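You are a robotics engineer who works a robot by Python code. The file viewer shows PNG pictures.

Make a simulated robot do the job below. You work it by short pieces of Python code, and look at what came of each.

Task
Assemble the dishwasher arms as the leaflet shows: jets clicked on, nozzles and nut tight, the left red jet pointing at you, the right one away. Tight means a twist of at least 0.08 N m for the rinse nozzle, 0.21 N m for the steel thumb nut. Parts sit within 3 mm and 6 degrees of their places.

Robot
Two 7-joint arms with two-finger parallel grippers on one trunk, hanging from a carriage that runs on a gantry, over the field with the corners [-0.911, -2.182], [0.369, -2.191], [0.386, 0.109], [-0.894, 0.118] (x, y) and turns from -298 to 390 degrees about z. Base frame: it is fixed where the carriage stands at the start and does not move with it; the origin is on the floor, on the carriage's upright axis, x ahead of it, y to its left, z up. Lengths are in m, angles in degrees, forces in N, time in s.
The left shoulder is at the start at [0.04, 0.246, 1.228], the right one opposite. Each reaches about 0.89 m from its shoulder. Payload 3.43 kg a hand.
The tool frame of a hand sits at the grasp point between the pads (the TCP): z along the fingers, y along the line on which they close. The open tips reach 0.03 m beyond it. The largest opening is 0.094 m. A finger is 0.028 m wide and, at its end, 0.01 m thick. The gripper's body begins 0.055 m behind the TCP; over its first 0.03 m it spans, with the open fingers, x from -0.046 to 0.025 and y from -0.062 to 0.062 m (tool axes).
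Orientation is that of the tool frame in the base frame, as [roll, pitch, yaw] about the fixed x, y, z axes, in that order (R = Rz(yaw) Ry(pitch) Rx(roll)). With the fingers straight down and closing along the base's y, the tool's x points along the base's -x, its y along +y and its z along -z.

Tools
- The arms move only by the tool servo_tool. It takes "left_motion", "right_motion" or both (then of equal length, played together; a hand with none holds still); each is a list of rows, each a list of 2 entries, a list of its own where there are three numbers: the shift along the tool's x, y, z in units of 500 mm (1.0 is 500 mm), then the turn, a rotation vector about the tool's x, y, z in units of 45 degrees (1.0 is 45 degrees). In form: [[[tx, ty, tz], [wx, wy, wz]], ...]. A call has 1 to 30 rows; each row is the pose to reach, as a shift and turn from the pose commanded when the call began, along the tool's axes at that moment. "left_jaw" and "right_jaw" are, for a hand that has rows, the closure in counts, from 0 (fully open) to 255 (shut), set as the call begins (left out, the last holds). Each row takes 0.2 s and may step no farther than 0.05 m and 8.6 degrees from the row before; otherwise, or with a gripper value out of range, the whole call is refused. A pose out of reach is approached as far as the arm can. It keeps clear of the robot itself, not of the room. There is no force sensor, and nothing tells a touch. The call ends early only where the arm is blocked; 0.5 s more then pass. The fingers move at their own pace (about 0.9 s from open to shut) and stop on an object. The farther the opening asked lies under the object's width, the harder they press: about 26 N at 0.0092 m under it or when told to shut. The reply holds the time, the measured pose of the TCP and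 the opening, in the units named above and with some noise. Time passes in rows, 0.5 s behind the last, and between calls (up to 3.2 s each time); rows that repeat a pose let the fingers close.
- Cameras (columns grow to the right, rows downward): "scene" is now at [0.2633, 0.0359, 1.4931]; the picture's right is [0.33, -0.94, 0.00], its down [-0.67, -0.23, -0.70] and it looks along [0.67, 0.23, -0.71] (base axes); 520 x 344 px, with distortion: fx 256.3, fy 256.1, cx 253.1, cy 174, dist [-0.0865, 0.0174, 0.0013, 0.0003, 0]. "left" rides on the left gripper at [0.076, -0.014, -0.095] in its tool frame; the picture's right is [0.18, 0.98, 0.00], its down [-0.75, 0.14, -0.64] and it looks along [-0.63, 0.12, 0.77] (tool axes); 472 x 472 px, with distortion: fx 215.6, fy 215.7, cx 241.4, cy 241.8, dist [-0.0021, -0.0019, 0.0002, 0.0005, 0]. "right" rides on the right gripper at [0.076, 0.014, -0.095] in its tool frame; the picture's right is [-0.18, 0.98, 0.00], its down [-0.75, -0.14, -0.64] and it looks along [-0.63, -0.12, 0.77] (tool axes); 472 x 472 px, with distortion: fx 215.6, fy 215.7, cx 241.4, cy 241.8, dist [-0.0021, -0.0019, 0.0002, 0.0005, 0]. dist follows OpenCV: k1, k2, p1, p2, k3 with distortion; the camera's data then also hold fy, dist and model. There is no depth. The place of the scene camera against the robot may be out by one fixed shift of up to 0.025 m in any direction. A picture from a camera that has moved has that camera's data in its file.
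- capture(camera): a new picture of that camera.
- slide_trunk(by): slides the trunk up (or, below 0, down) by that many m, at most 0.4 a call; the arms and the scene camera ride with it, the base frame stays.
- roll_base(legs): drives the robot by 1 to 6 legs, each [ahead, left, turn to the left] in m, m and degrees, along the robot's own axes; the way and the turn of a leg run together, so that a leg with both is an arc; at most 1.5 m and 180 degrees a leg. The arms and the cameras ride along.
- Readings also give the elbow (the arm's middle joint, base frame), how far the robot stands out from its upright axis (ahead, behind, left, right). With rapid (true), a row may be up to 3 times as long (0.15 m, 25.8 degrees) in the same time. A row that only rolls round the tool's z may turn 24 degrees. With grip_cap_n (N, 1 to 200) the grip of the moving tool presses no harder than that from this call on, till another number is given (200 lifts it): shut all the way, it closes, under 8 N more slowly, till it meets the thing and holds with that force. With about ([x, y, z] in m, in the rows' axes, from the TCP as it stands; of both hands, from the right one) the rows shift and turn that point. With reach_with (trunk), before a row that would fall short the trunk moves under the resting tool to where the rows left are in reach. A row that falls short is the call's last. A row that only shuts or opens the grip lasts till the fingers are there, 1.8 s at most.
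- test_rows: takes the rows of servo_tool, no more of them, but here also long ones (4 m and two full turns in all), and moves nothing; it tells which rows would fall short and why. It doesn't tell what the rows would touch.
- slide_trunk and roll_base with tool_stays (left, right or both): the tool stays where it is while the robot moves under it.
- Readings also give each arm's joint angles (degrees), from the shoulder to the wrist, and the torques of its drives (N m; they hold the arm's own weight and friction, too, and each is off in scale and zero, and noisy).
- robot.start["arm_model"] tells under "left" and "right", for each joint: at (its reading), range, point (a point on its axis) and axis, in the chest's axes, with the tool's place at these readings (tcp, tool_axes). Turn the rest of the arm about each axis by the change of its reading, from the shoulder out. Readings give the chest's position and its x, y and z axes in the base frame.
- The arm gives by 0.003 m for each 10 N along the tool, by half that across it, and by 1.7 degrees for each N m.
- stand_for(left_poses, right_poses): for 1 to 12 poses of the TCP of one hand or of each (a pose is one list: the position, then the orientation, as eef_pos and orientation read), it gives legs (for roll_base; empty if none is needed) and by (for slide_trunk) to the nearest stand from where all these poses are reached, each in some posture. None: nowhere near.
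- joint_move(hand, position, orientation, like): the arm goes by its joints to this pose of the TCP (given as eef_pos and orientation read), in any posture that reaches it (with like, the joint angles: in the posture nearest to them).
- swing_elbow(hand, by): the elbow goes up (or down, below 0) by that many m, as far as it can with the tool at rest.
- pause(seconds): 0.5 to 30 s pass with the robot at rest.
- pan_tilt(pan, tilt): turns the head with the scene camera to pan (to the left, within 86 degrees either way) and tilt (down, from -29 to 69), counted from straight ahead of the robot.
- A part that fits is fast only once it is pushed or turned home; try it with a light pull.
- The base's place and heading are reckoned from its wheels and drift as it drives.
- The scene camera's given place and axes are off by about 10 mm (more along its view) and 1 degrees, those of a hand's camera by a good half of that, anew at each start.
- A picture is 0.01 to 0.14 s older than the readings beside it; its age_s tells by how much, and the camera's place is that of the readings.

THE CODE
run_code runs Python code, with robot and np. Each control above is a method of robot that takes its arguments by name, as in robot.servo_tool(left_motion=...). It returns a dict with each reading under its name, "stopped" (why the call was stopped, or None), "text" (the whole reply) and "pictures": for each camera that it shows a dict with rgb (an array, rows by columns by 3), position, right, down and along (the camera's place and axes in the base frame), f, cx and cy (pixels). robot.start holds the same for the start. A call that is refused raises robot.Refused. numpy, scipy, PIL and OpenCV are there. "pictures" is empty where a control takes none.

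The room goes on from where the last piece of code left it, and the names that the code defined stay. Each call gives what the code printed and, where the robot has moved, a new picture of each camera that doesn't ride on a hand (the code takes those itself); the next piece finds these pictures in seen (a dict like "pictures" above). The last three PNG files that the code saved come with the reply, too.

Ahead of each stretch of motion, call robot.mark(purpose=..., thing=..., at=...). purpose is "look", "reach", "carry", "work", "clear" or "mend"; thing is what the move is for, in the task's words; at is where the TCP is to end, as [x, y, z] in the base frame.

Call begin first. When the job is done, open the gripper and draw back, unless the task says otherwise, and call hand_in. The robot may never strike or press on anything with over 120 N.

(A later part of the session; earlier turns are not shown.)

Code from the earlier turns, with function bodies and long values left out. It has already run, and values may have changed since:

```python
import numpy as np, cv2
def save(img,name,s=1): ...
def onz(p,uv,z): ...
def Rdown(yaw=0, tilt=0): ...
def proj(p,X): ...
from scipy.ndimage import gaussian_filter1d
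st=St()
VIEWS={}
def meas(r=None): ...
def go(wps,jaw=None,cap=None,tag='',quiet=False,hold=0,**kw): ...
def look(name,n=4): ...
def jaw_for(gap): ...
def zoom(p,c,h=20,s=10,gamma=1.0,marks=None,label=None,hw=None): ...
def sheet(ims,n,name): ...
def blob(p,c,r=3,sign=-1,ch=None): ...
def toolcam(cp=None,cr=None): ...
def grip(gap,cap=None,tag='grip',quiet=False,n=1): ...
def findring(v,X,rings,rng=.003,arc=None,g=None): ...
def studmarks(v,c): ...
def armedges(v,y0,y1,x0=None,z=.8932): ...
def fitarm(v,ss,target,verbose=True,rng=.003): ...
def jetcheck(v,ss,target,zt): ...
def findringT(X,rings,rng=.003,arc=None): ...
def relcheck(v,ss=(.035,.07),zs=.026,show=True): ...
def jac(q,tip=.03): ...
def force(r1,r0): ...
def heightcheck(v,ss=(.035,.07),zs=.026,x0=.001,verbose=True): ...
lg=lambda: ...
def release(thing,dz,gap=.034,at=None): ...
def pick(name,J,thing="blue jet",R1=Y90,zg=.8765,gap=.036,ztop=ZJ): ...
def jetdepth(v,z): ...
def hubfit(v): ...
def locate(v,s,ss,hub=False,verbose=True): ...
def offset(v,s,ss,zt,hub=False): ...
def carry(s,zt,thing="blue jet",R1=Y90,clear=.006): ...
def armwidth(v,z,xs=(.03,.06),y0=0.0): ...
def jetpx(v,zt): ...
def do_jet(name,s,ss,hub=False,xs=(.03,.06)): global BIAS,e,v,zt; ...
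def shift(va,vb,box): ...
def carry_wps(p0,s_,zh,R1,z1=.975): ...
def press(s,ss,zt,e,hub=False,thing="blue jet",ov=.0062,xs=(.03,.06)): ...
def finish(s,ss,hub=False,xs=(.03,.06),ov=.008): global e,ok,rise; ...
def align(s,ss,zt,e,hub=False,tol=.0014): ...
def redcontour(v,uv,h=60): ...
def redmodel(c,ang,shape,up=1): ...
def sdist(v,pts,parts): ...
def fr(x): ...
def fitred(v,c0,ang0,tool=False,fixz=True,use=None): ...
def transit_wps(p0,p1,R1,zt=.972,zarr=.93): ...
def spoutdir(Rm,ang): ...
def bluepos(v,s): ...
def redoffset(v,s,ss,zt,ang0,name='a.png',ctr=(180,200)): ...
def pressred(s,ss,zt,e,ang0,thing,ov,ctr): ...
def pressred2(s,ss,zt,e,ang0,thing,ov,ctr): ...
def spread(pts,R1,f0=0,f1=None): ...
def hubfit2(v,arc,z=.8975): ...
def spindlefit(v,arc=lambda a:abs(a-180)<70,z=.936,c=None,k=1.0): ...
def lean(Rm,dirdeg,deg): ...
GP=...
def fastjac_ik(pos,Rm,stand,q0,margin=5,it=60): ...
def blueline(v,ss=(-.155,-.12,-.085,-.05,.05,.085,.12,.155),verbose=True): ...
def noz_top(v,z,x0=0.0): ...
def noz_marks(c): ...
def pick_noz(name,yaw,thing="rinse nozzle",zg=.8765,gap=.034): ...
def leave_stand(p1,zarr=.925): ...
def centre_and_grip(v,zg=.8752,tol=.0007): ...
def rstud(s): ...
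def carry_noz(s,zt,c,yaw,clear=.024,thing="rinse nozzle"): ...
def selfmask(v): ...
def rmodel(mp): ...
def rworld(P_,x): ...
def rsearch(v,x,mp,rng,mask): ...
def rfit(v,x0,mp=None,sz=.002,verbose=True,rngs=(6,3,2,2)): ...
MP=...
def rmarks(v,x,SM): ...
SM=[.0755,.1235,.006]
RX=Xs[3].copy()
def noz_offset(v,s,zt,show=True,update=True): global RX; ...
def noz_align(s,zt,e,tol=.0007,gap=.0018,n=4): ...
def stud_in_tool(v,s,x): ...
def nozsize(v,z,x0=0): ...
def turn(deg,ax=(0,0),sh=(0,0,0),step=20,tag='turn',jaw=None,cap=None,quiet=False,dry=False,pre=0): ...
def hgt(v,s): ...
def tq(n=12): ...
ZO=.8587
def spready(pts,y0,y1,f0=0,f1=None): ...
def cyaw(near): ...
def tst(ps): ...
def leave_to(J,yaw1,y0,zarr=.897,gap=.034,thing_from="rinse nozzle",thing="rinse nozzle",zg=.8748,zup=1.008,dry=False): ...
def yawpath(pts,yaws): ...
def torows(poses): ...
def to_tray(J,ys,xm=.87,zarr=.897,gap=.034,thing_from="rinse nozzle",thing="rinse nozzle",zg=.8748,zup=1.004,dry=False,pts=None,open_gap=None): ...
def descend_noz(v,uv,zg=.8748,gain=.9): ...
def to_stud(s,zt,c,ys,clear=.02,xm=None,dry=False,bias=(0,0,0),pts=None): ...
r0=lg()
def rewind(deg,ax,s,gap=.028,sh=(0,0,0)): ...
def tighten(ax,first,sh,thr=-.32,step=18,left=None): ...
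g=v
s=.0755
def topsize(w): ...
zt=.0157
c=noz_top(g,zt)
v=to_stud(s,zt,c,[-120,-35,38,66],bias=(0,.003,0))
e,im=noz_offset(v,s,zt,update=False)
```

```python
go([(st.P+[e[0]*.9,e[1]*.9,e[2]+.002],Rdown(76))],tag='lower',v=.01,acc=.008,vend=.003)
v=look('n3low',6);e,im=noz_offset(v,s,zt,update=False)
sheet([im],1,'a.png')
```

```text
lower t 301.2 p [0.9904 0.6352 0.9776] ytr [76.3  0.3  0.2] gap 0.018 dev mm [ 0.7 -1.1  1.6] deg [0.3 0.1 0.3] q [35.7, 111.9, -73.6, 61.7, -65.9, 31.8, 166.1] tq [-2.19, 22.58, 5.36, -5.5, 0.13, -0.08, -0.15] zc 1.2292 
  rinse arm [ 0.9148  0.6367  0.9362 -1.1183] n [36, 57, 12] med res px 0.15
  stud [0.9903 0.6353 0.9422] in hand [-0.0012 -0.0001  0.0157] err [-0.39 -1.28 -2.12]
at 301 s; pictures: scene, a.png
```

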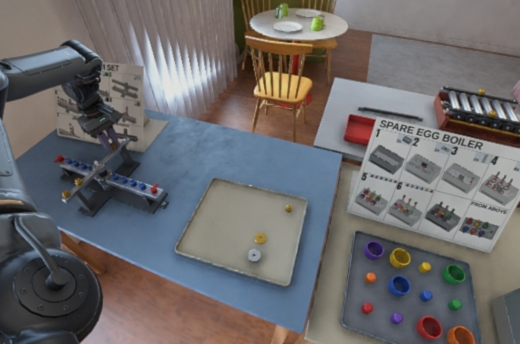

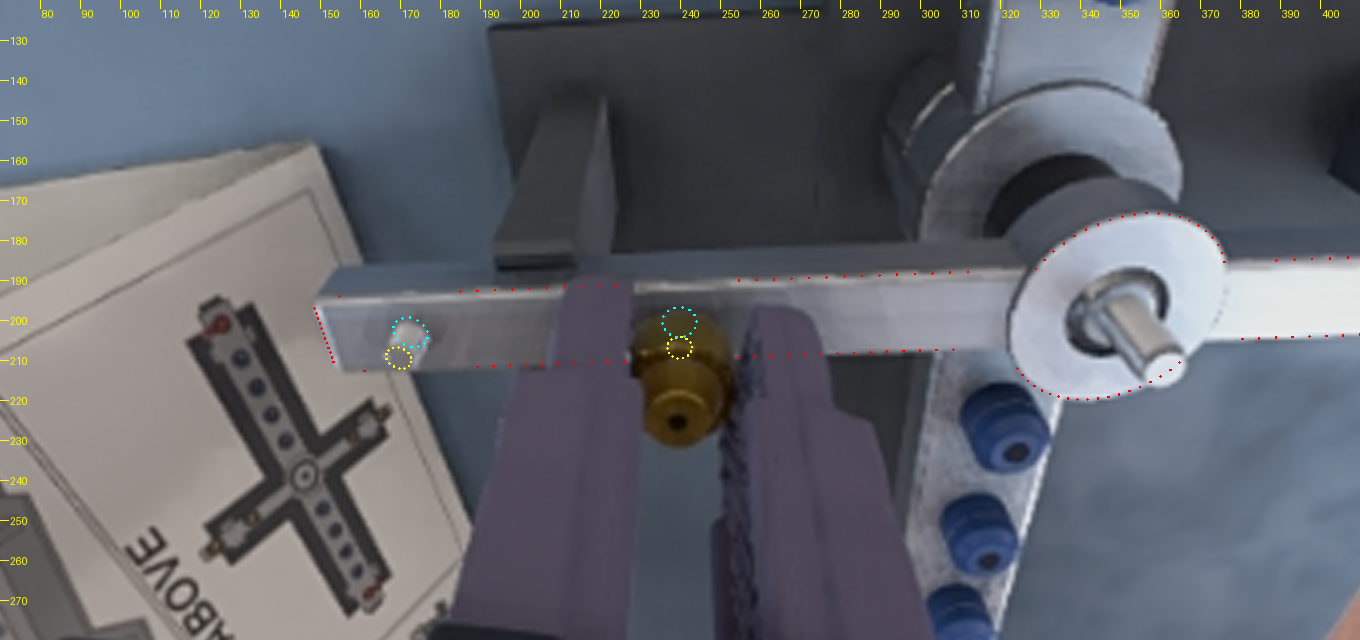

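```python
def seat_noz(e,s,extra=.0049):
    global r0
    r0=lg();p=st.P.copy()
    go([(p+[e[0],e[1],-.0008],st.R),(p+[e[0],e[1],e[2]-extra],st.R)],tag='seat',v=.003,acc=.004,vend=.002,rnd=0)
    print('force',force(lg(),r0))
    v=look(f'seat{s}',6);h=hgt(v,s);x,_=rfit(v,RX)
    sheet([zoom(v,(240,200),80,4,.8,rmarks(v,x,SM),hw=170)],1,'a.png');return v,h
v,h=seat_noz(e,s)
```

```text
seat t 302.1 p [0.9908 0.6351 0.976 ] ytr [76.4  0.4  0.1] gap 0.0177 dev mm [1.5 0.  7. ] deg [0.4 0.  0.4] q [36.3, 112.0, -74.2, 62.2, -65.5, 31.6, 166.5] tq [-2.42, 15.11, 3.43, -4.23, 0.53, -0.24, -0.11] zc 1.2301 
force [  1.7   0.8 -13.7]
  rinse arm [ 0.9153  0.6366  0.9352 -1.0581] n [38, 57, 12] med res px 0.22
  stud in tool [ 0.0002 -0.0001  0.0348] orifice [-0.0026  0.0002  0.0175] height over stud top mm 21.16
  rinse arm [ 0.9153  0.6366  0.9352 -1.0581] n [38, 57, 12] med res px 0.22
at 302 s; pictures: scene, a.png
```

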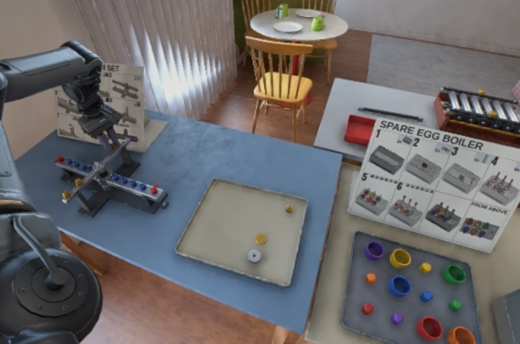

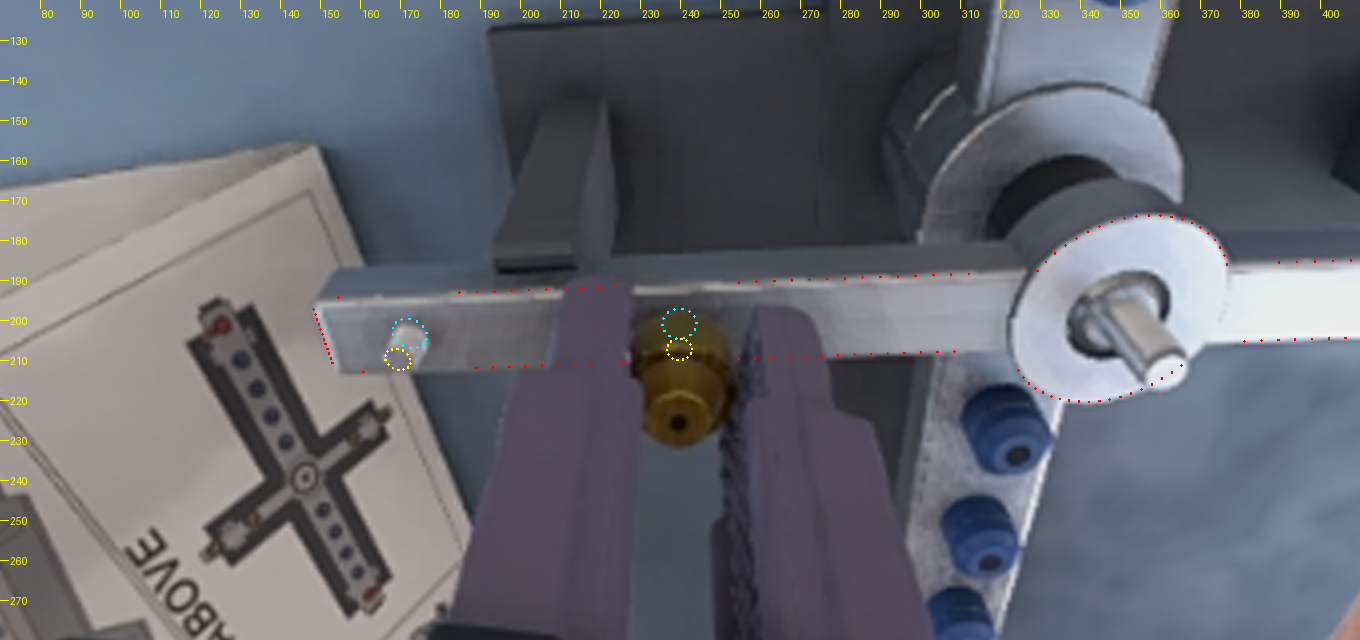

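```python
robot.mark(purpose="mend",thing="rinse nozzle",at=[.9902,.6332,.979])
p=st.P.copy()
go([(p+[0,0,.0085],st.R),(p+[-.0004,-.0011,.0095],st.R)],tag='lift',v=.004,acc=.005,vend=.002,rnd=0)
zt=.0166
v=look('n3low2',6);e,im=noz_offset(v,s,zt,update=False);print(force(lg(),r0))
sheet([im],1,'a.png')
```

```text
lift t 303.1 p [0.99   0.6337 0.9802] ytr [76.2  0.4  0.2] gap 0.0178 dev mm [ 1.1 -0.3  1.7] deg [0.4 0.1 0.2] q [35.9, 112.4, -73.4, 62.4, -66.2, 31.5, 166.2] tq [-1.32, 22.9, 5.74, -5.48, 0.06, -0.17, -0.05] zc 1.2298 
  rinse arm [ 0.9154  0.6368  0.9369 -1.109 ] n [38, 55, 12] med res px 0.21
  stud [0.9909 0.6353 0.9429] in hand [-0.0026  0.0003  0.0166] err [ 0.56 -1.21 -3.09]
[-0.1  0.1  1. ]
at 303 s; pictures: scene, a.png
```

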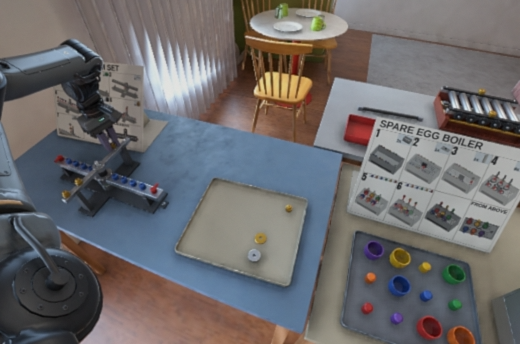

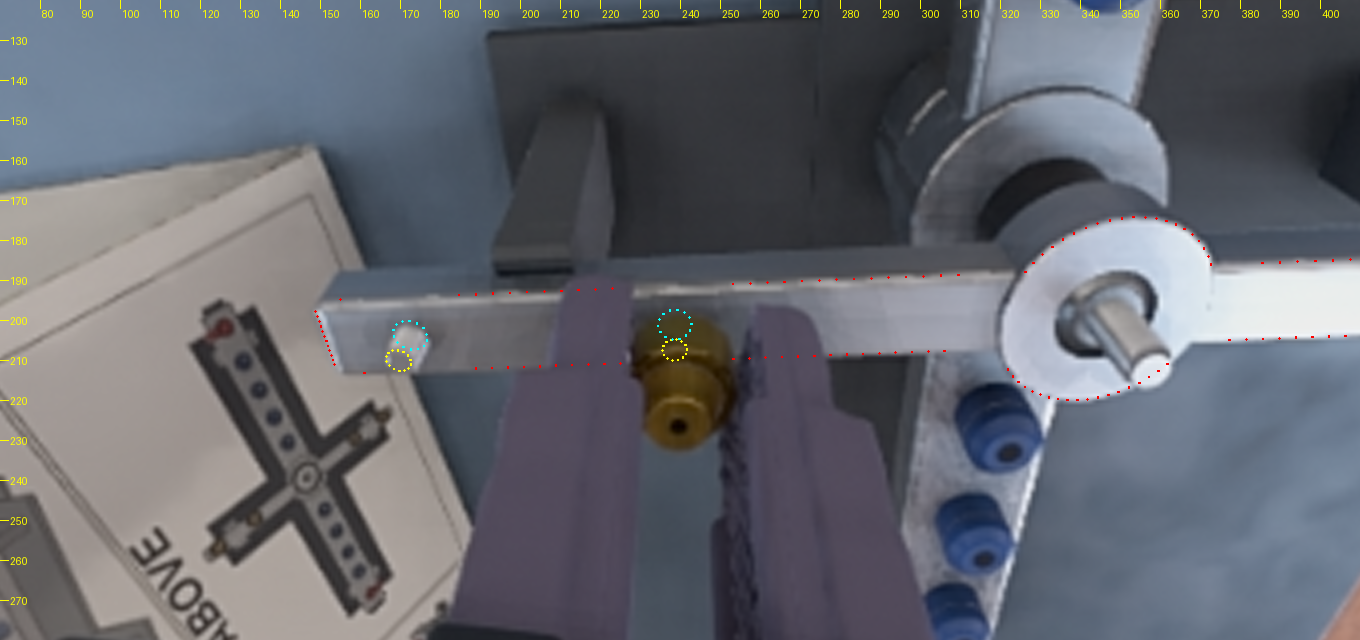

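```python
ks=['n3low',f'seat{s}','n3low2']
for k in ks:
    w=VIEWS[k];T2=toolcam()|{'f32':w['f32']};print(k,blob(T2,blob(T2,proj(T2,[-.002,0,.0168]),6,-1,0),3.2,-1,0),topsize(w)[1])
print(shift(VIEWS['n3low'],VIEWS['n3low2'],(232,197,250,211)) if False else '')
sheet([zoom(VIEWS[k],(240,213),22,11,.6) for k in ks],3,'a.png')
```

```text
n3low [239.36965319 225.5138878 ] [ 6.65  6.35  6.2   6.3   6.5  26.9  27.5  26.3 ]
seat0.0755 [239.52846776 225.67278719] [ 6.4   6.2   6.15  6.2   6.45 27.05 27.8  26.6 ]
n3low2 [239.54860446 226.56048258] [ 6.4   6.05  5.95  6.05  6.3  27.7  28.3  27.45]
at 303 s; pictures: a.png
```

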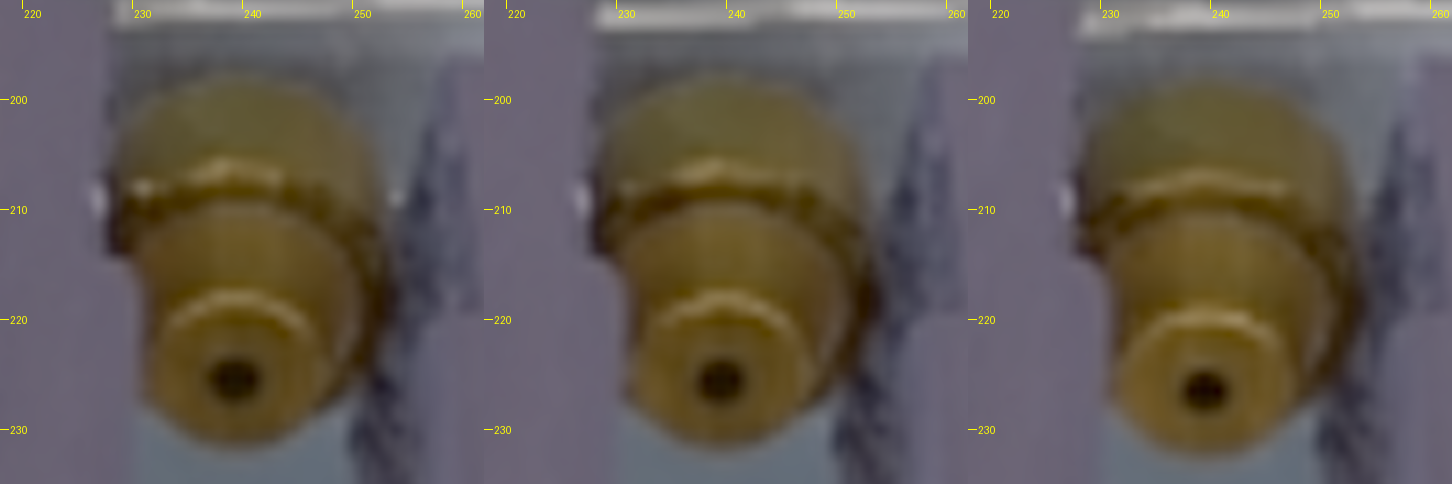

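```python
robot.mark(purpose="mend",thing="rinse nozzle",at=[.9908,.6335,.9725])
r0=lg();p=st.P.copy();d=np.array([.0008,-.0003,0])
go([(p+d+[0,0,-.001],st.R),(p+d+[0,0,-.0062],st.R)],tag='seat',v=.003,acc=.004,vend=.002,rnd=0)
print('force',force(lg(),r0))
v=look('n3seat2',6);h=hgt(v,s);x,_=rfit(v,RX);print(topsize(v))
sheet([zoom(v,(240,200),80,4,.8,rmarks(v,x,SM),hw=170)],1,'a.png')
```

```text
seat t 304.1 p [0.9904 0.6331 0.9731] ytr [76.2  0.4  0.2] gap 0.0178 dev mm [ 0.7 -0.6  0.8] deg [0.4 0.1 0.2] q [36.2, 111.7, -74.1, 62.0, -65.6, 31.4, 166.4] tq [-2.04, 22.06, 5.48, -6.36, 0.14, 0.06, -0.17] zc 1.2298 
force [ 0.2 -0.5 -0.2]
  rinse arm [ 0.9146  0.6366  0.9355 -1.0851] n [36, 51, 12] med res px 0.18
  stud in tool [-0.0017  0.0006  0.0317] orifice [-0.0032  0.0004  0.0175] height over stud top mm 16.31
  rinse arm [ 0.9146  0.6366  0.9355 -1.0851] n [36, 51, 12] med res px 0.18
(array([239.54, 226.55]), array([ 6.4 ,  6.05,  5.95,  6.1 ,  6.35, 27.35, 28.05, 27.1 ]))
at 304 s; pictures: scene, a.png
```

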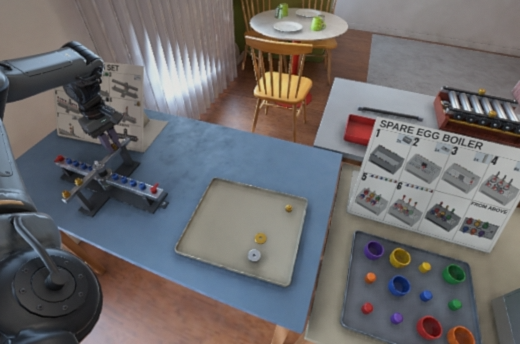

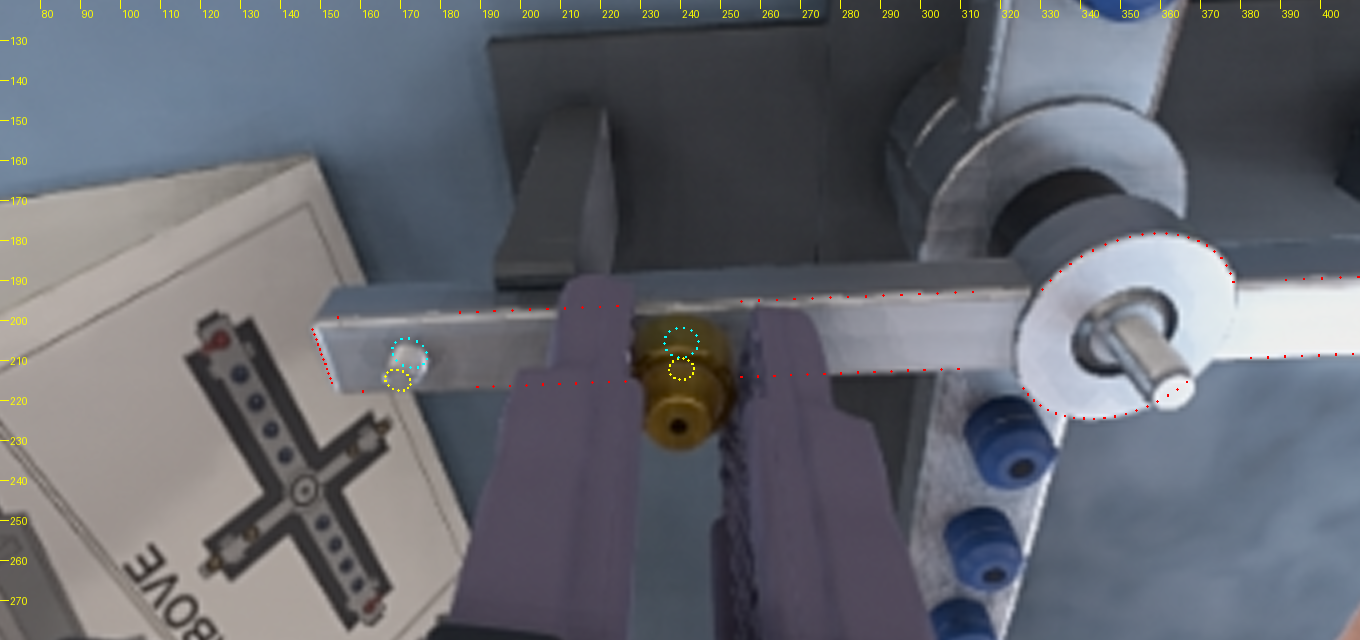

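```python
r0=lg();p=st.P.copy()
go([(p+[0,0,-.0028],st.R)],tag='seat',v=.003,acc=.004,vend=.002,rnd=0)
print('force',force(lg(),r0))
v=look('n3seat3',6);h=hgt(v,s);x,_=rfit(v,RX);print(topsize(v))
print(st.r["left joints allow a turn about the tool's z of"],turn(370,(-.0006,0),dry=True,step=21))
```

```text
seat t 304.5 p [0.9907 0.6335 0.9724] ytr [76.2  0.4  0.2] gap 0.0178 dev mm [ 1.  -0.2  2.9] deg [0.4 0.1 0.2] q [36.4, 111.6, -74.4, 62.1, -65.4, 31.3, 166.5] tq [-1.95, 20.35, 4.97, -5.83, 0.45, -0.21, -0.1] zc 1.2299 
force [ 1.2  1.1 -4.4]
  rinse arm [ 0.9151  0.6367  0.9367 -1.2111] n [38, 51, 12] med res px 0.2
  stud in tool [-0.0014  0.0004  0.0297] orifice [-0.0029  0.0004  0.0175] height over stud top mm 14.4
  rinse arm [ 0.9151  0.6367  0.9367 -1.2111] n [38, 51, 12] med res px 0.2
(array([239.69, 226.19]), array([ 6.4 ,  6.15,  6.05,  6.15,  6.45, 26.8 , 28.3 , 26.9 ]))
[360.0, -10.0] every row is in reach
at 305 s; pictures: scene
```

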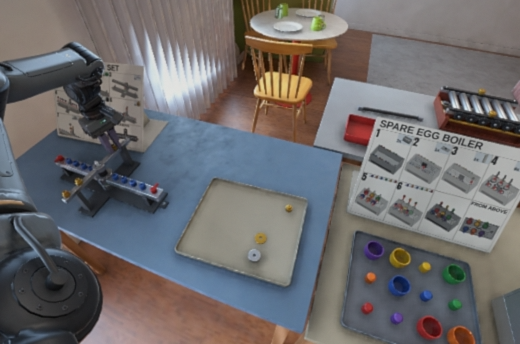

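```python
ax=(-.0005,0)
robot.mark(purpose="work",thing="rinse nozzle",at=list(map(float,meas()[0])))
turn(370,ax,step=21,tag='stroke 1')
v=look('n3s1',6);hgt(v,s);x,_=rfit(v,RX);print(st.r["left joints allow a turn about the tool's z of"],topsize(v))
sheet([zoom(v,(240,200),80,4,.8,rmarks(v,x,SM),hw=170)],1,'a.png')
```

```text
stroke 1 t 308.5 p [0.9905 0.6339 0.9706] ytr [66.2  0.5  0.1] gap 0.0178 dev mm [0.9 0.2 1.1] deg [ 0.5 -0.1  0.2] q [-48.0, 121.7, -85.0, 65.6, 57.5, 35.5, -117.5] tq [2.16, 18.07, -4.02, -5.75, 0.88, 0.12, -0.14] zc 1.2279 
  rinse arm [ 0.917   0.6357  0.9389 -1.1933] n [39, 46, 12] med res px 0.28
  stud in tool [-0.0008 -0.0018  0.0258] orifice [-0.0027  0.0003  0.0175] height over stud top mm 10.94
  rinse arm [ 0.917   0.6357  0.9389 -1.1933] n [39, 46, 12] med res px 0.28
[60.0, -360.0] (array([239.62, 225.89]), array([ 6.6 ,  6.35,  6.3 ,  6.35,  6.6 , 26.6 , 27.9 , 27.65]))
at 309 s; pictures: scene, a.png
```

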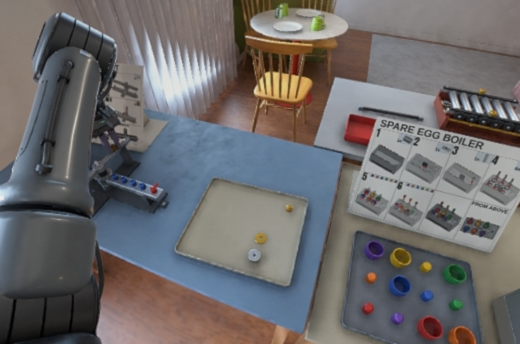

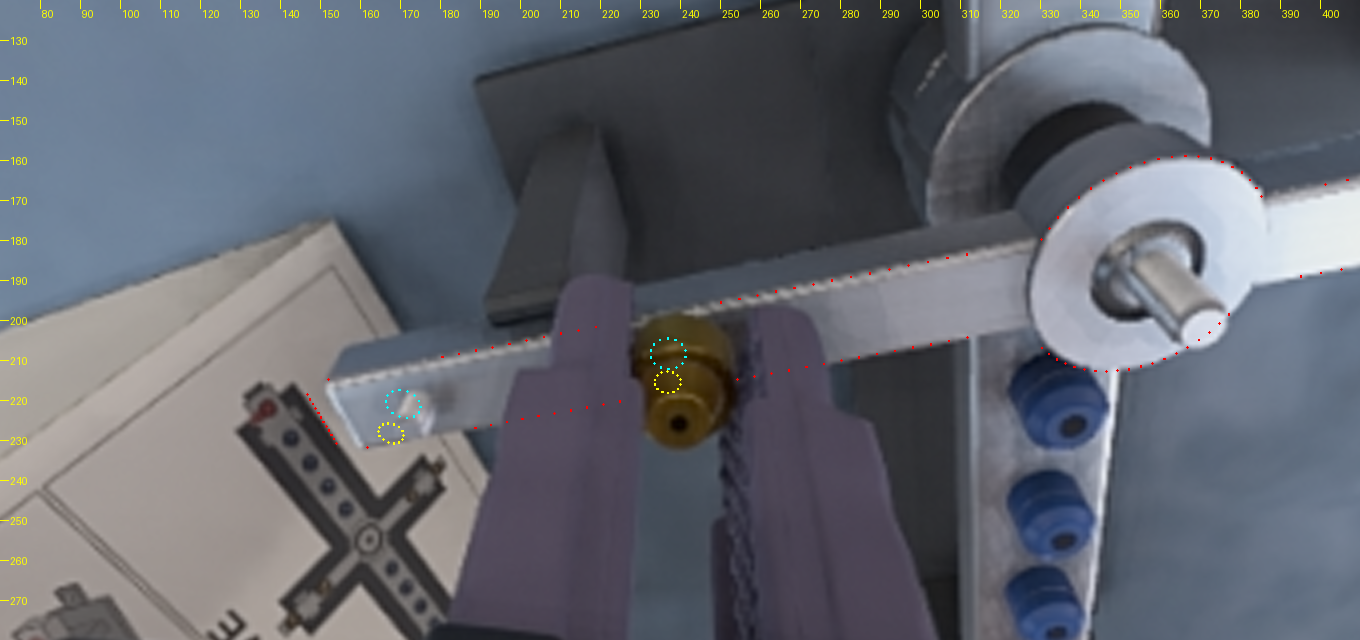

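```python
RX=np.array([.9145,.6355,.9357,-1.1])
hgt(v,s);x,_=rfit(v,RX)
sheet([zoom(v,(240,200),80,4,.8,rmarks(v,x,SM),hw=170)],1,'a.png')
```

```text
  rinse arm [ 0.917   0.6357  0.9388 -1.2043] n [39, 46, 12] med res px 0.27
  stud in tool [-0.0008 -0.0018  0.0258] orifice [-0.0027  0.0003  0.0175] height over stud top mm 10.96
  rinse arm [ 0.917   0.6357  0.9388 -1.2043] n [39, 46, 12] med res px 0.27
at 309 s; pictures: a.png
```

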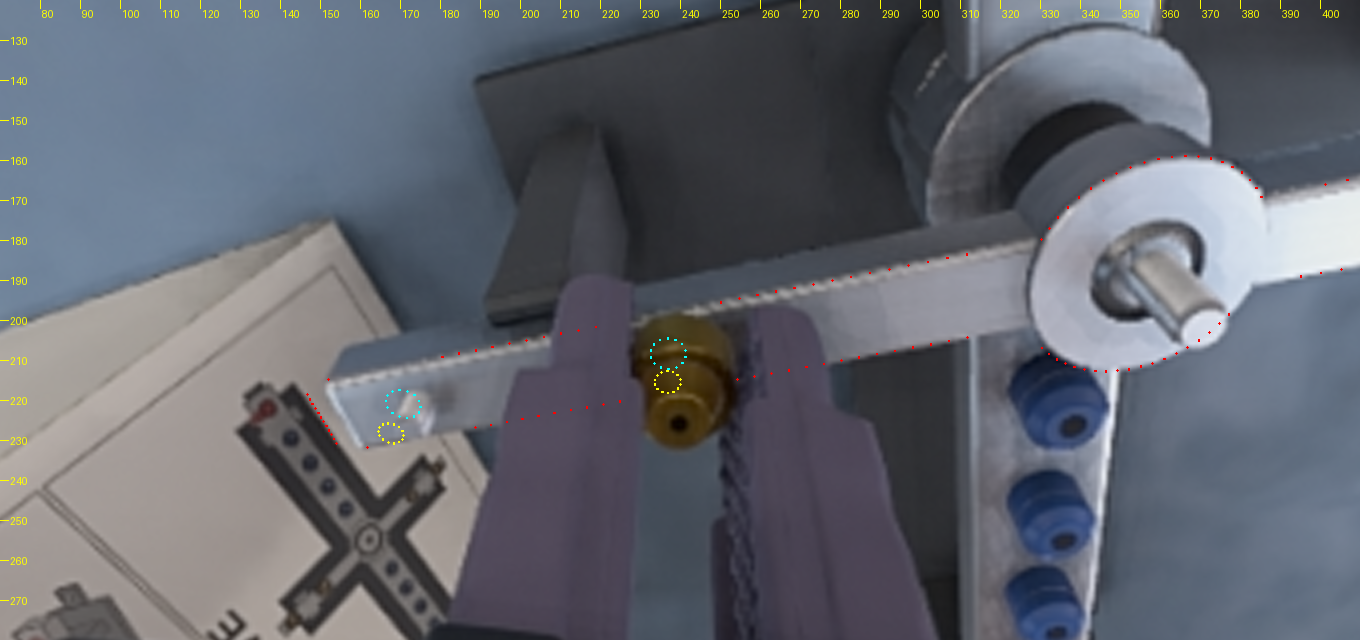

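```python
def rfit2(v,zs=(.934,.9355,.937)):
    x1,_=rfit(v,RX,verbose=False);hubuv=proj(v,x1[:3]);best=None
    for z in zs:
        h=onz(v,hubuv,z);x,(i,E,n)=rfit(v,np.r_[h,x1[3]],verbose=False,rngs=(2,2,1.5))
        P_,N,K=rmodel(MP);res=np.abs(((proj(v,rworld(P_[i],x))-E)*n).sum(1));sc_=np.sum(np.exp(-(res/.35)**2))
        if best is None or sc_>best[0]:best=(sc_,x,np.median(res))
    print('  rinse arm',best[1].round(4),'score',round(best[0]),'res',round(best[2],2));return best[1]
def hgt(v,s):
    x=rfit2(v);a=stud_in_tool(v,s,x);c=noz_top(v,.0175);c2=noz_top(v,.0185);z=.0175+(a[0]-c[0])/(c2[0]-c[0])*.001
    print('  stud in tool',a.round(4),'orifice',c.round(4),'height over stud top mm',round((a[2]-z)*1e3,2));return x
x=hgt(v,s);hgt(VIEWS['n3seat3'],s)
sheet([zoom(v,(240,200),80,4,.8,rmarks(v,x,SM),hw=170)],1,'a.png')
```

```text
rinse arm [ 0.9154  0.6373  0.9361 -1.3117] score 62 res 0.19
  stud in tool [-0.0014  0.0003  0.0285] orifice [-0.0027  0.0003  0.0175] height over stud top mm 12.82
  rinse arm [ 0.9151  0.6367  0.9367 -1.232 ] score 60 res 0.2
  stud in tool [-0.0013  0.0004  0.0297] orifice [-0.0029  0.0004  0.0175] height over stud top mm 14.46
at 309 s; pictures: a.png
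```

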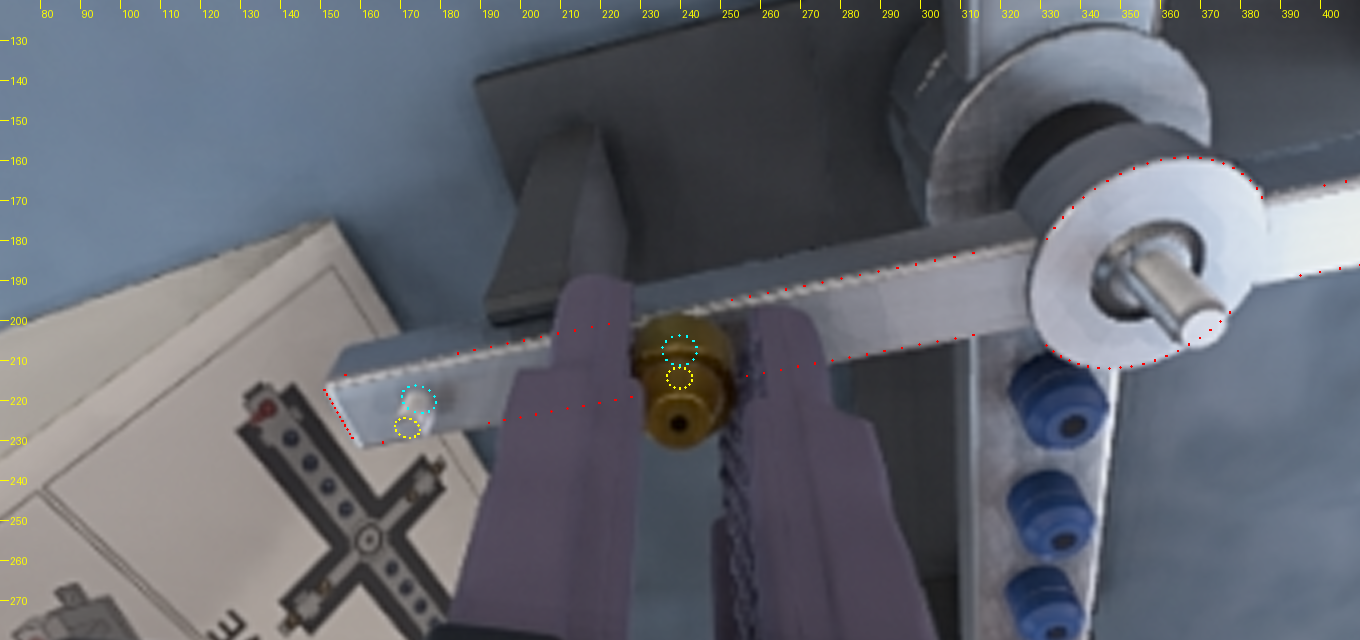

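```python
def rewind(deg,ax,s,gap=.028,sh=(0,0,0)):
    res=turn(-deg,ax,sh,dry=True,pre=1,step=23.5);assert 'every row' in res,res
    turn(-deg,ax,sh,pre=1,step=23.5,jaw=jaw_for(gap),tag='wind back')
    v=look('nb',5);x=rfit2(v);a=stud_in_tool(v,s,x);c=noz_top(v,.0165);print('  stud',a.round(4),'orifice',c.round(4))
    return v,(a*.5+c*.5)
v,c=rewind(370,ax,s)
assert abs(c[1])<.002 and abs(c[0]+.002)<.0025
ax=(c[0]+.001,0);sh=v['Rt']@[0,c[1]*.7,0]+[0,0,-.0005]
turn(370,ax,sh,pre=1,jaw=255,step=21,tag='stroke 2')
v=look('n3s2',6);x=hgt(v,s)
sheet([zoom(v,(240,200),80,4,.8,rmarks(v,x,SM),hw=170)],1,'a.png')
```

```text
wind back t 312.8 p [0.9922 0.6323 0.97  ] ytr [76.4 -0.1  0. ] gap 0.0278 dev mm [ 2.5 -1.4  0.5] deg [-0.1  0.   0.4] q [37.3, 111.2, -74.5, 61.3, -66.3, 31.2, 165.9] tq [-2.17, 22.41, 5.42, -5.27, 0.17, -0.06, -0.12] zc 1.2302 
  rinse arm [ 0.9154  0.6361  0.9353 -0.8481] score 61 res 0.16
  stud [-0.0024  0.0019  0.0287] orifice [-0.0029  0.002   0.0165]
stroke 2 t 317.7 p [0.9892 0.6328 0.9707] ytr [66.  -0.   0.1] gap 0.0171 dev mm [ 1.1 -1.3  1.7] deg [ 0.   0.1 -0. ] q [-47.2, 121.3, -84.9, 65.4, 57.2, 36.2, -117.8] tq [2.4, 19.46, -5.09, -6.83, 0.24, -0.12, -0.09] zc 1.2302 
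  rinse arm [ 0.9141  0.637   0.9371 -1.6441] score 66 res 0.15
  stud in tool [-0.002   0.0004  0.0276] orifice [-0.0035  0.0004  0.0175] height over stud top mm 12.16
at 318 s; pictures: scene, a.png
```

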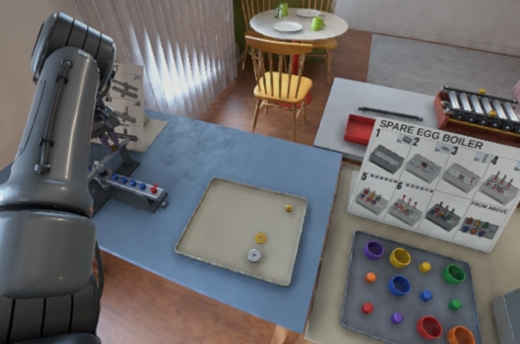

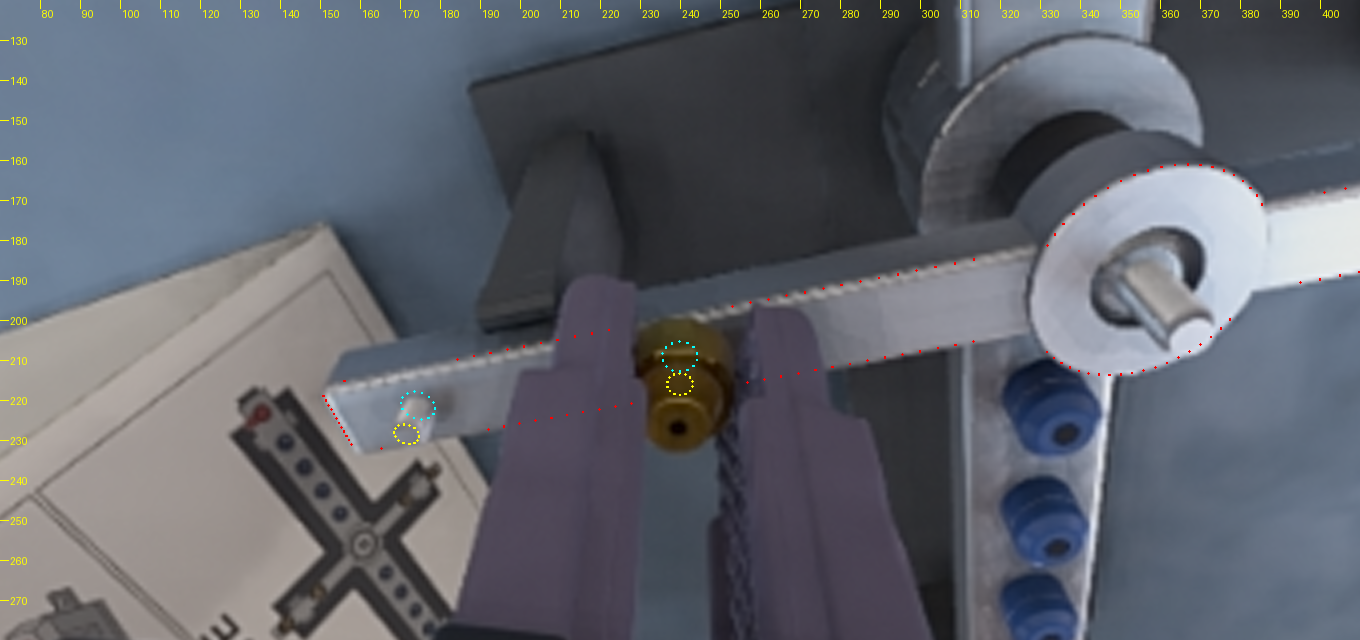

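```python
def tighten(ax,first,sh,step=12,nmax=5):
    turn(first,ax,sh,pre=1,jaw=255,step=21,tag='last stroke');tot=first;g0=min(st.r['left_finger_gap'],.0171)
    for k in range(nmax):
        t7=st.r['left_joint torques'][6];g_=st.r['left_finger_gap']
        if t7<-.285 or (t7<-.2 and g_>g0+.0005):break
        if 'every row' not in turn(step,ax,dry=True):print('no room');break
        turn(step,ax,tag='tighten');tot+=step
    print('turned',tot,'q7 torque',st.r['left_joint torques'][6],'gap',st.r['left_finger_gap'])
    return tot
v,c=rewind(360,ax,s)
assert abs(c[1])<.002 and abs(c[0]+.002)<.0025
ax=(c[0]+.001,0);sh=v['Rt']@[0,c[1]*.7,0]+[0,0,-.0012];vb=v
tighten(ax,330,sh)
v=look('n3s3',6);x=hgt(v,s)
sheet([zoom(vb,(240,200),60,4,.8,None,hw=170),zoom(v,(240,200),60,4,.8,rmarks(v,x,SM),hw=170)],1,'a.png')
```

```text
wind back t 322.0 p [0.9901 0.6335 0.97  ] ytr [66.4 -0.1 -0.1] gap 0.0278 dev mm [ 2.  -0.6  1. ] deg [-0.1 -0.1  0.4] q [36.1, 112.2, -75.1, 63.1, -64.0, 32.1, 157.7] tq [-2.06, 21.81, 5.25, -5.96, 0.04, -0.1, -0.13] zc 1.2297 
  rinse arm [ 0.9149  0.6365  0.9364 -0.6615] score 64 res 0.17
  stud [-0.0022  0.0006  0.0276] orifice [-0.0027  0.0004  0.0165]
last stroke t 326.6 p [0.9903 0.6339 0.9699] ytr [96.2 -0.   0. ] gap 0.0168 dev mm [ 1.8 -0.2  2.1] deg [ 0.  -0.   0.2] q [-40.2, 122.0, -84.3, 68.1, 48.8, 39.7, -93.7] tq [1.23, 20.7, -4.44, -6.37, 0.05, -0.11, -0.32] zc 1.227 
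turned 330 q7 torque -0.32 gap 0.0168
  rinse arm [ 0.9137  0.6386  0.9366 -1.5458] score 73 res 0.14
  stud in tool [-0.0027  0.0008  0.0273] orifice [-0.0034  0.0003  0.0175] height over stud top mm 10.72
at 327 s; pictures: scene, a.png
```

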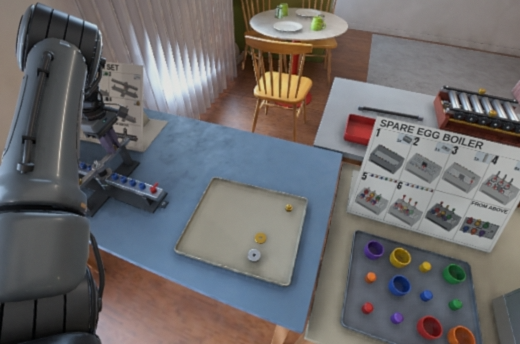

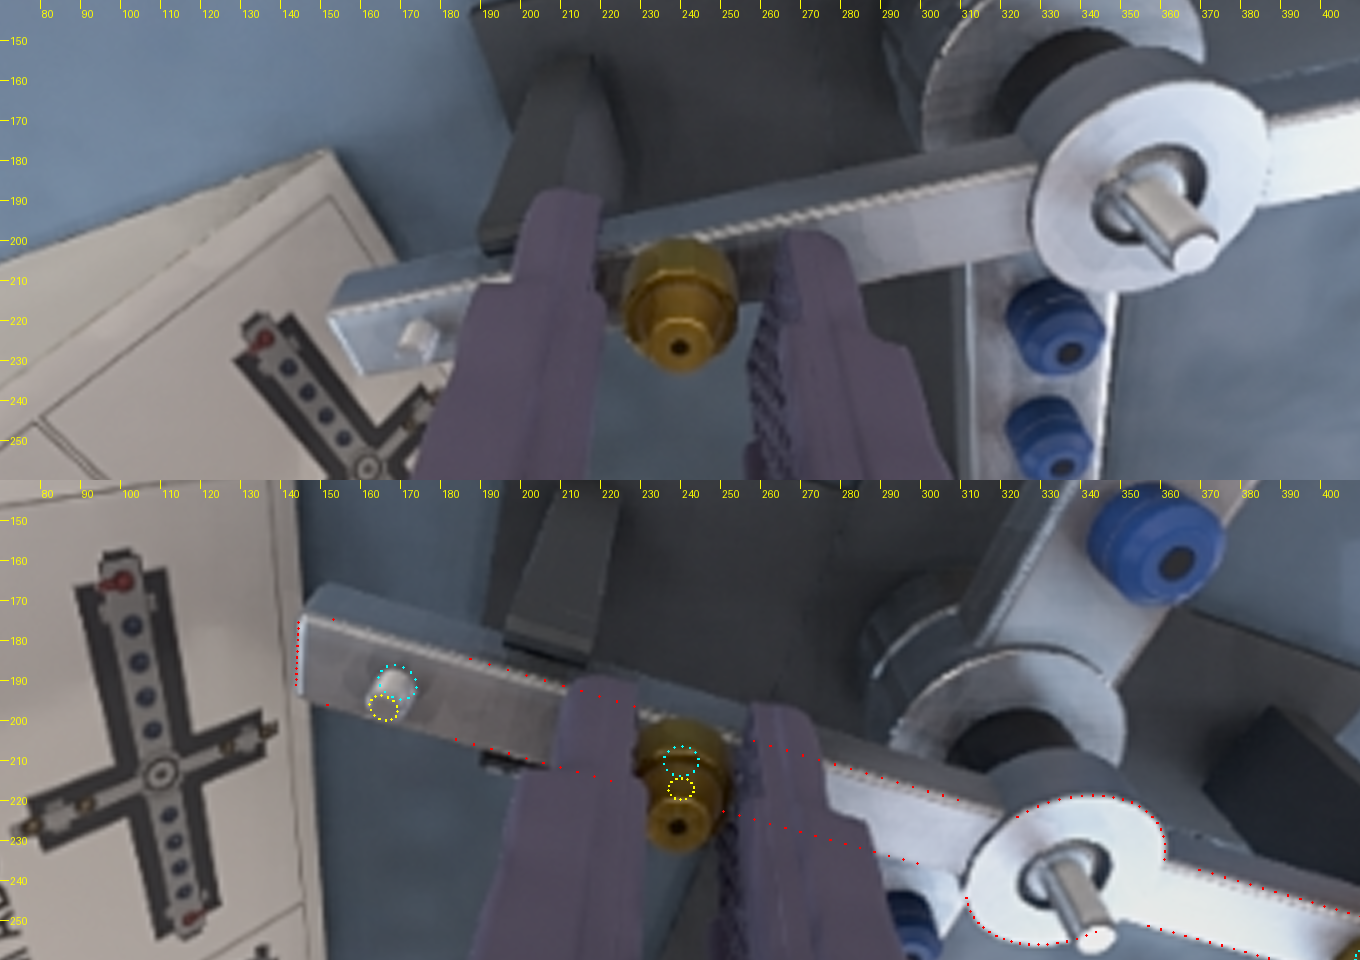

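```python
turn(9,ax,tag='snug')
p0=st.P.copy();J=GP['g4']+[-.005,-.001,0];print(cyaw(-273))
pts=[[p0[0],p0[1],1.003],[1.0,.55,1.0],[1.02,.36,.965],[J[0],J[1]+.006,.919],[J[0],J[1],.897]]
for ys in([-262,-225,-175,-120],[-262,-230,-180,-110]):to_tray(J,ys,pts=pts,dry=True)
w=VIEWS['g3hov'];print(proj(w,GP['g4']));save(w['rgb'],'a.png',2)
```

```text
snug t 327.1 p [0.9902 0.6339 0.9699] ytr [87.9 -0.  -0.1] gap 0.0176 dev mm [ 1.9 -0.2  2.1] deg [-0.  -0.1  0.9] q [-42.2, 121.9, -84.5, 67.4, 51.3, 38.7, -100.5] tq [1.53, 19.72, -4.51, -7.29, 0.39, -0.03, -0.41] zc 1.227 
-272.9999999999999
22 rows: every row is in reach
23 rows: every row is in reach
[301.67706397 286.82912733]
at 327 s; pictures: scene, a.png
```

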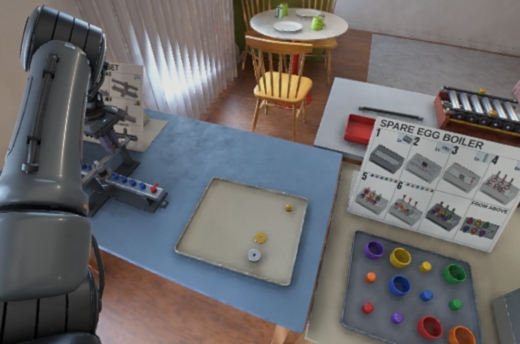

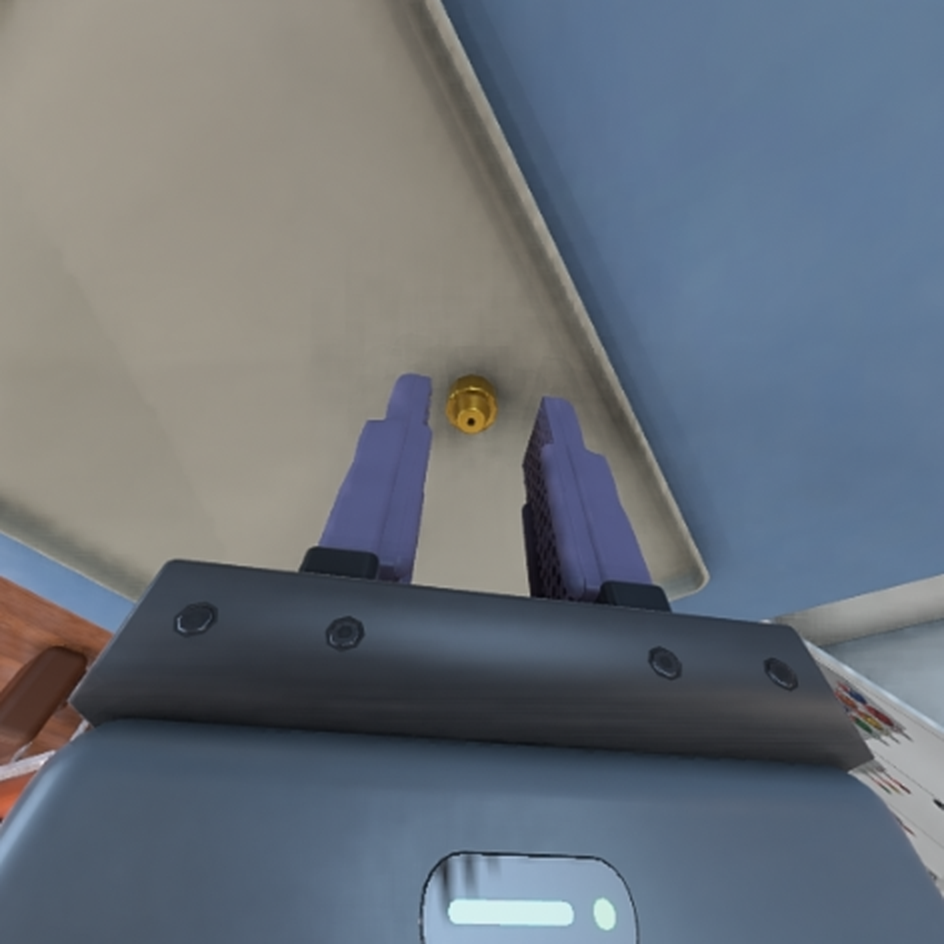

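```python
to_tray(J,[-262,-228,-178,-115],pts=pts)
v=look('g4hov',8)
uv=proj(v,GP['g4']);print(uv)
sheet([zoom(v,(240,200),80,4,.8,[(uv,'red')],hw=170)],1,'a.png');sheet([zoom(v,(238,204),22,18,.8,None,hw=26)],1,'b.png')
```

```text
23 rows: every row is in reach
to tray t 332.7 p [1.0299 0.0613 0.8977] ytr [-114.6   -0.1   -0.1] gap 0.0344 dev mm [ 4.9 -0.2  0.7] deg [0.1 0.  0.4] q [-56.0, 139.6, 17.1, 94.0, -39.7, 22.2, 62.3] tq [14.98, 7.18, 5.24, -5.13, 0.15, -0.16, -0.14] zc 1.2286 
[239.67530723 203.01476824]
at 333 s; pictures: scene, a.png, b.png
```

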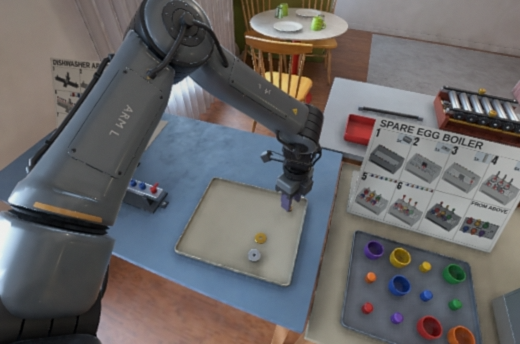

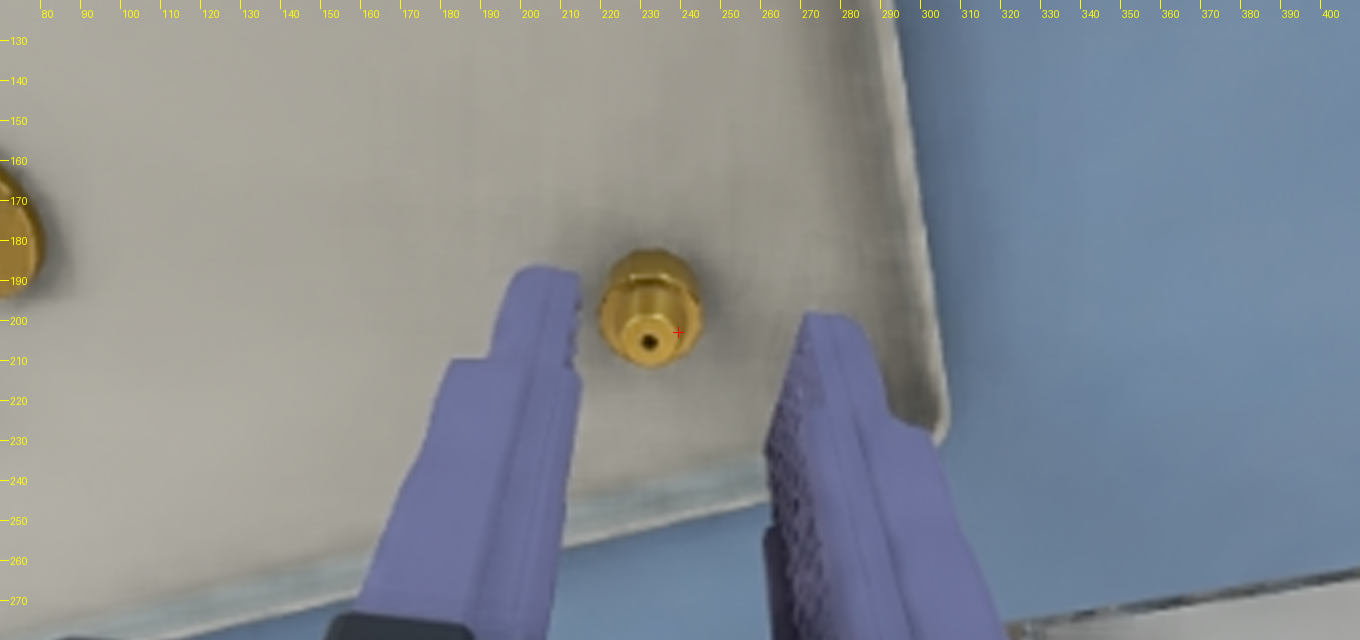

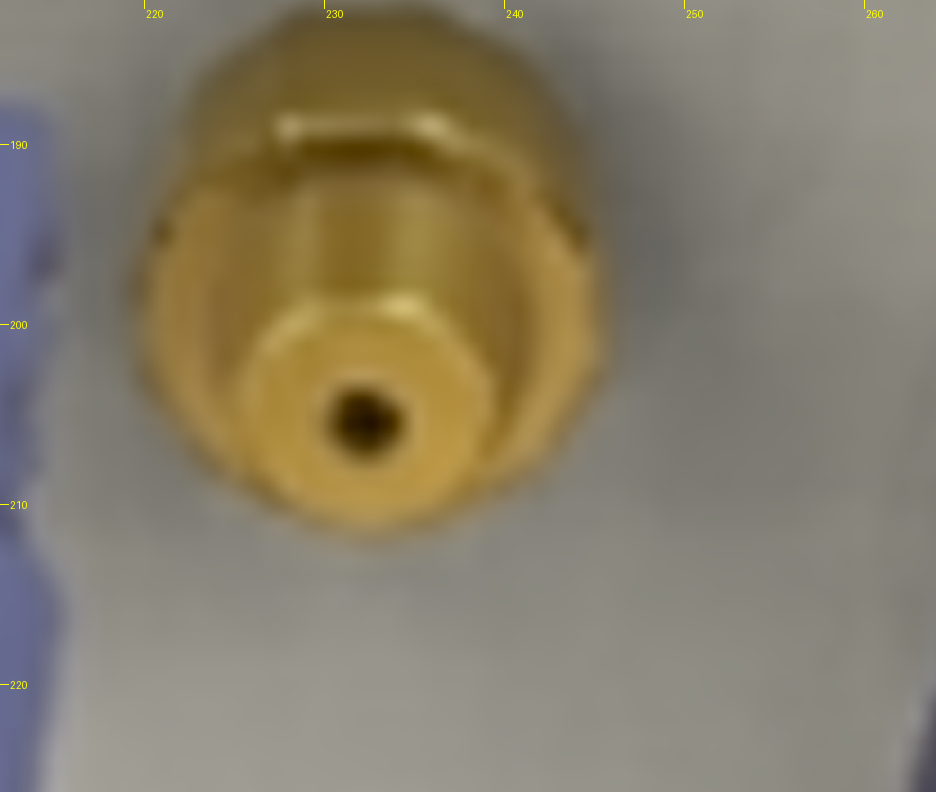

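```python
v,c=descend_noz(v,(232.3,205.4),gain=1.0)
assert abs(c[0])<.004 and abs(c[1])<.003
grip(0.0);assert .016<st.r['left_finger_gap']<.0185
v=look('n4grip',6);zt=v['tcp'][2]-ZO;c=noz_top(v,zt);print('held',c.round(4),zt,topsize(v));g=v
s=.1235
for ys in([-105,-25,45,72],[-105,-25,45,80]):to_stud(s,zt,c,ys,dry=True)
sheet([zoom(VIEWS[k],(240,215),22,11,.8) for k in ['nozgrip','n3grip','n4grip']],3,'a.png')
```

```text
nozzle [1.0246 0.0619 0.8587] e [-0.0053  0.0006 -0.039 ]
down t 333.7 p [1.0245 0.0614 0.8767] ytr [-114.7   -0.    -0.1] gap 0.0344 dev mm [ 4.8 -0.7  2.6] deg [0.  0.1 0.3] q [-59.2, 139.6, 17.7, 93.7, -38.0, 20.1, 63.0] tq [15.49, 7.65, 5.07, -4.99, 0.08, -0.12, -0.05] zc 1.2286 
in tool [-0.0008 -0.0004  0.018 ]
grip t 334.5 p [1.0246 0.0612 0.8767] ytr [-114.7   -0.    -0.1] gap 0.017 dev mm [ 4.9 -0.9  2.6] deg [0.  0.1 0.3] q [-59.2, 139.6, 17.7, 93.7, -38.0, 20.0, 63.0] tq [15.92, 6.81, 4.68, -4.89, 0.03, -0.1, -0.1] zc 1.2286 
held [-0.0005  0.0004  0.018 ] 0.018000000000000016 (array([240.3 , 222.52]), array([ 6.5 ,  6.25,  6.15,  6.3 ,  6.5 , 26.55, 27.05, 26.5 ]))
26 rows: every row is in reach
27 rows: every row is in reach
at 335 s; pictures: scene, a.png
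```

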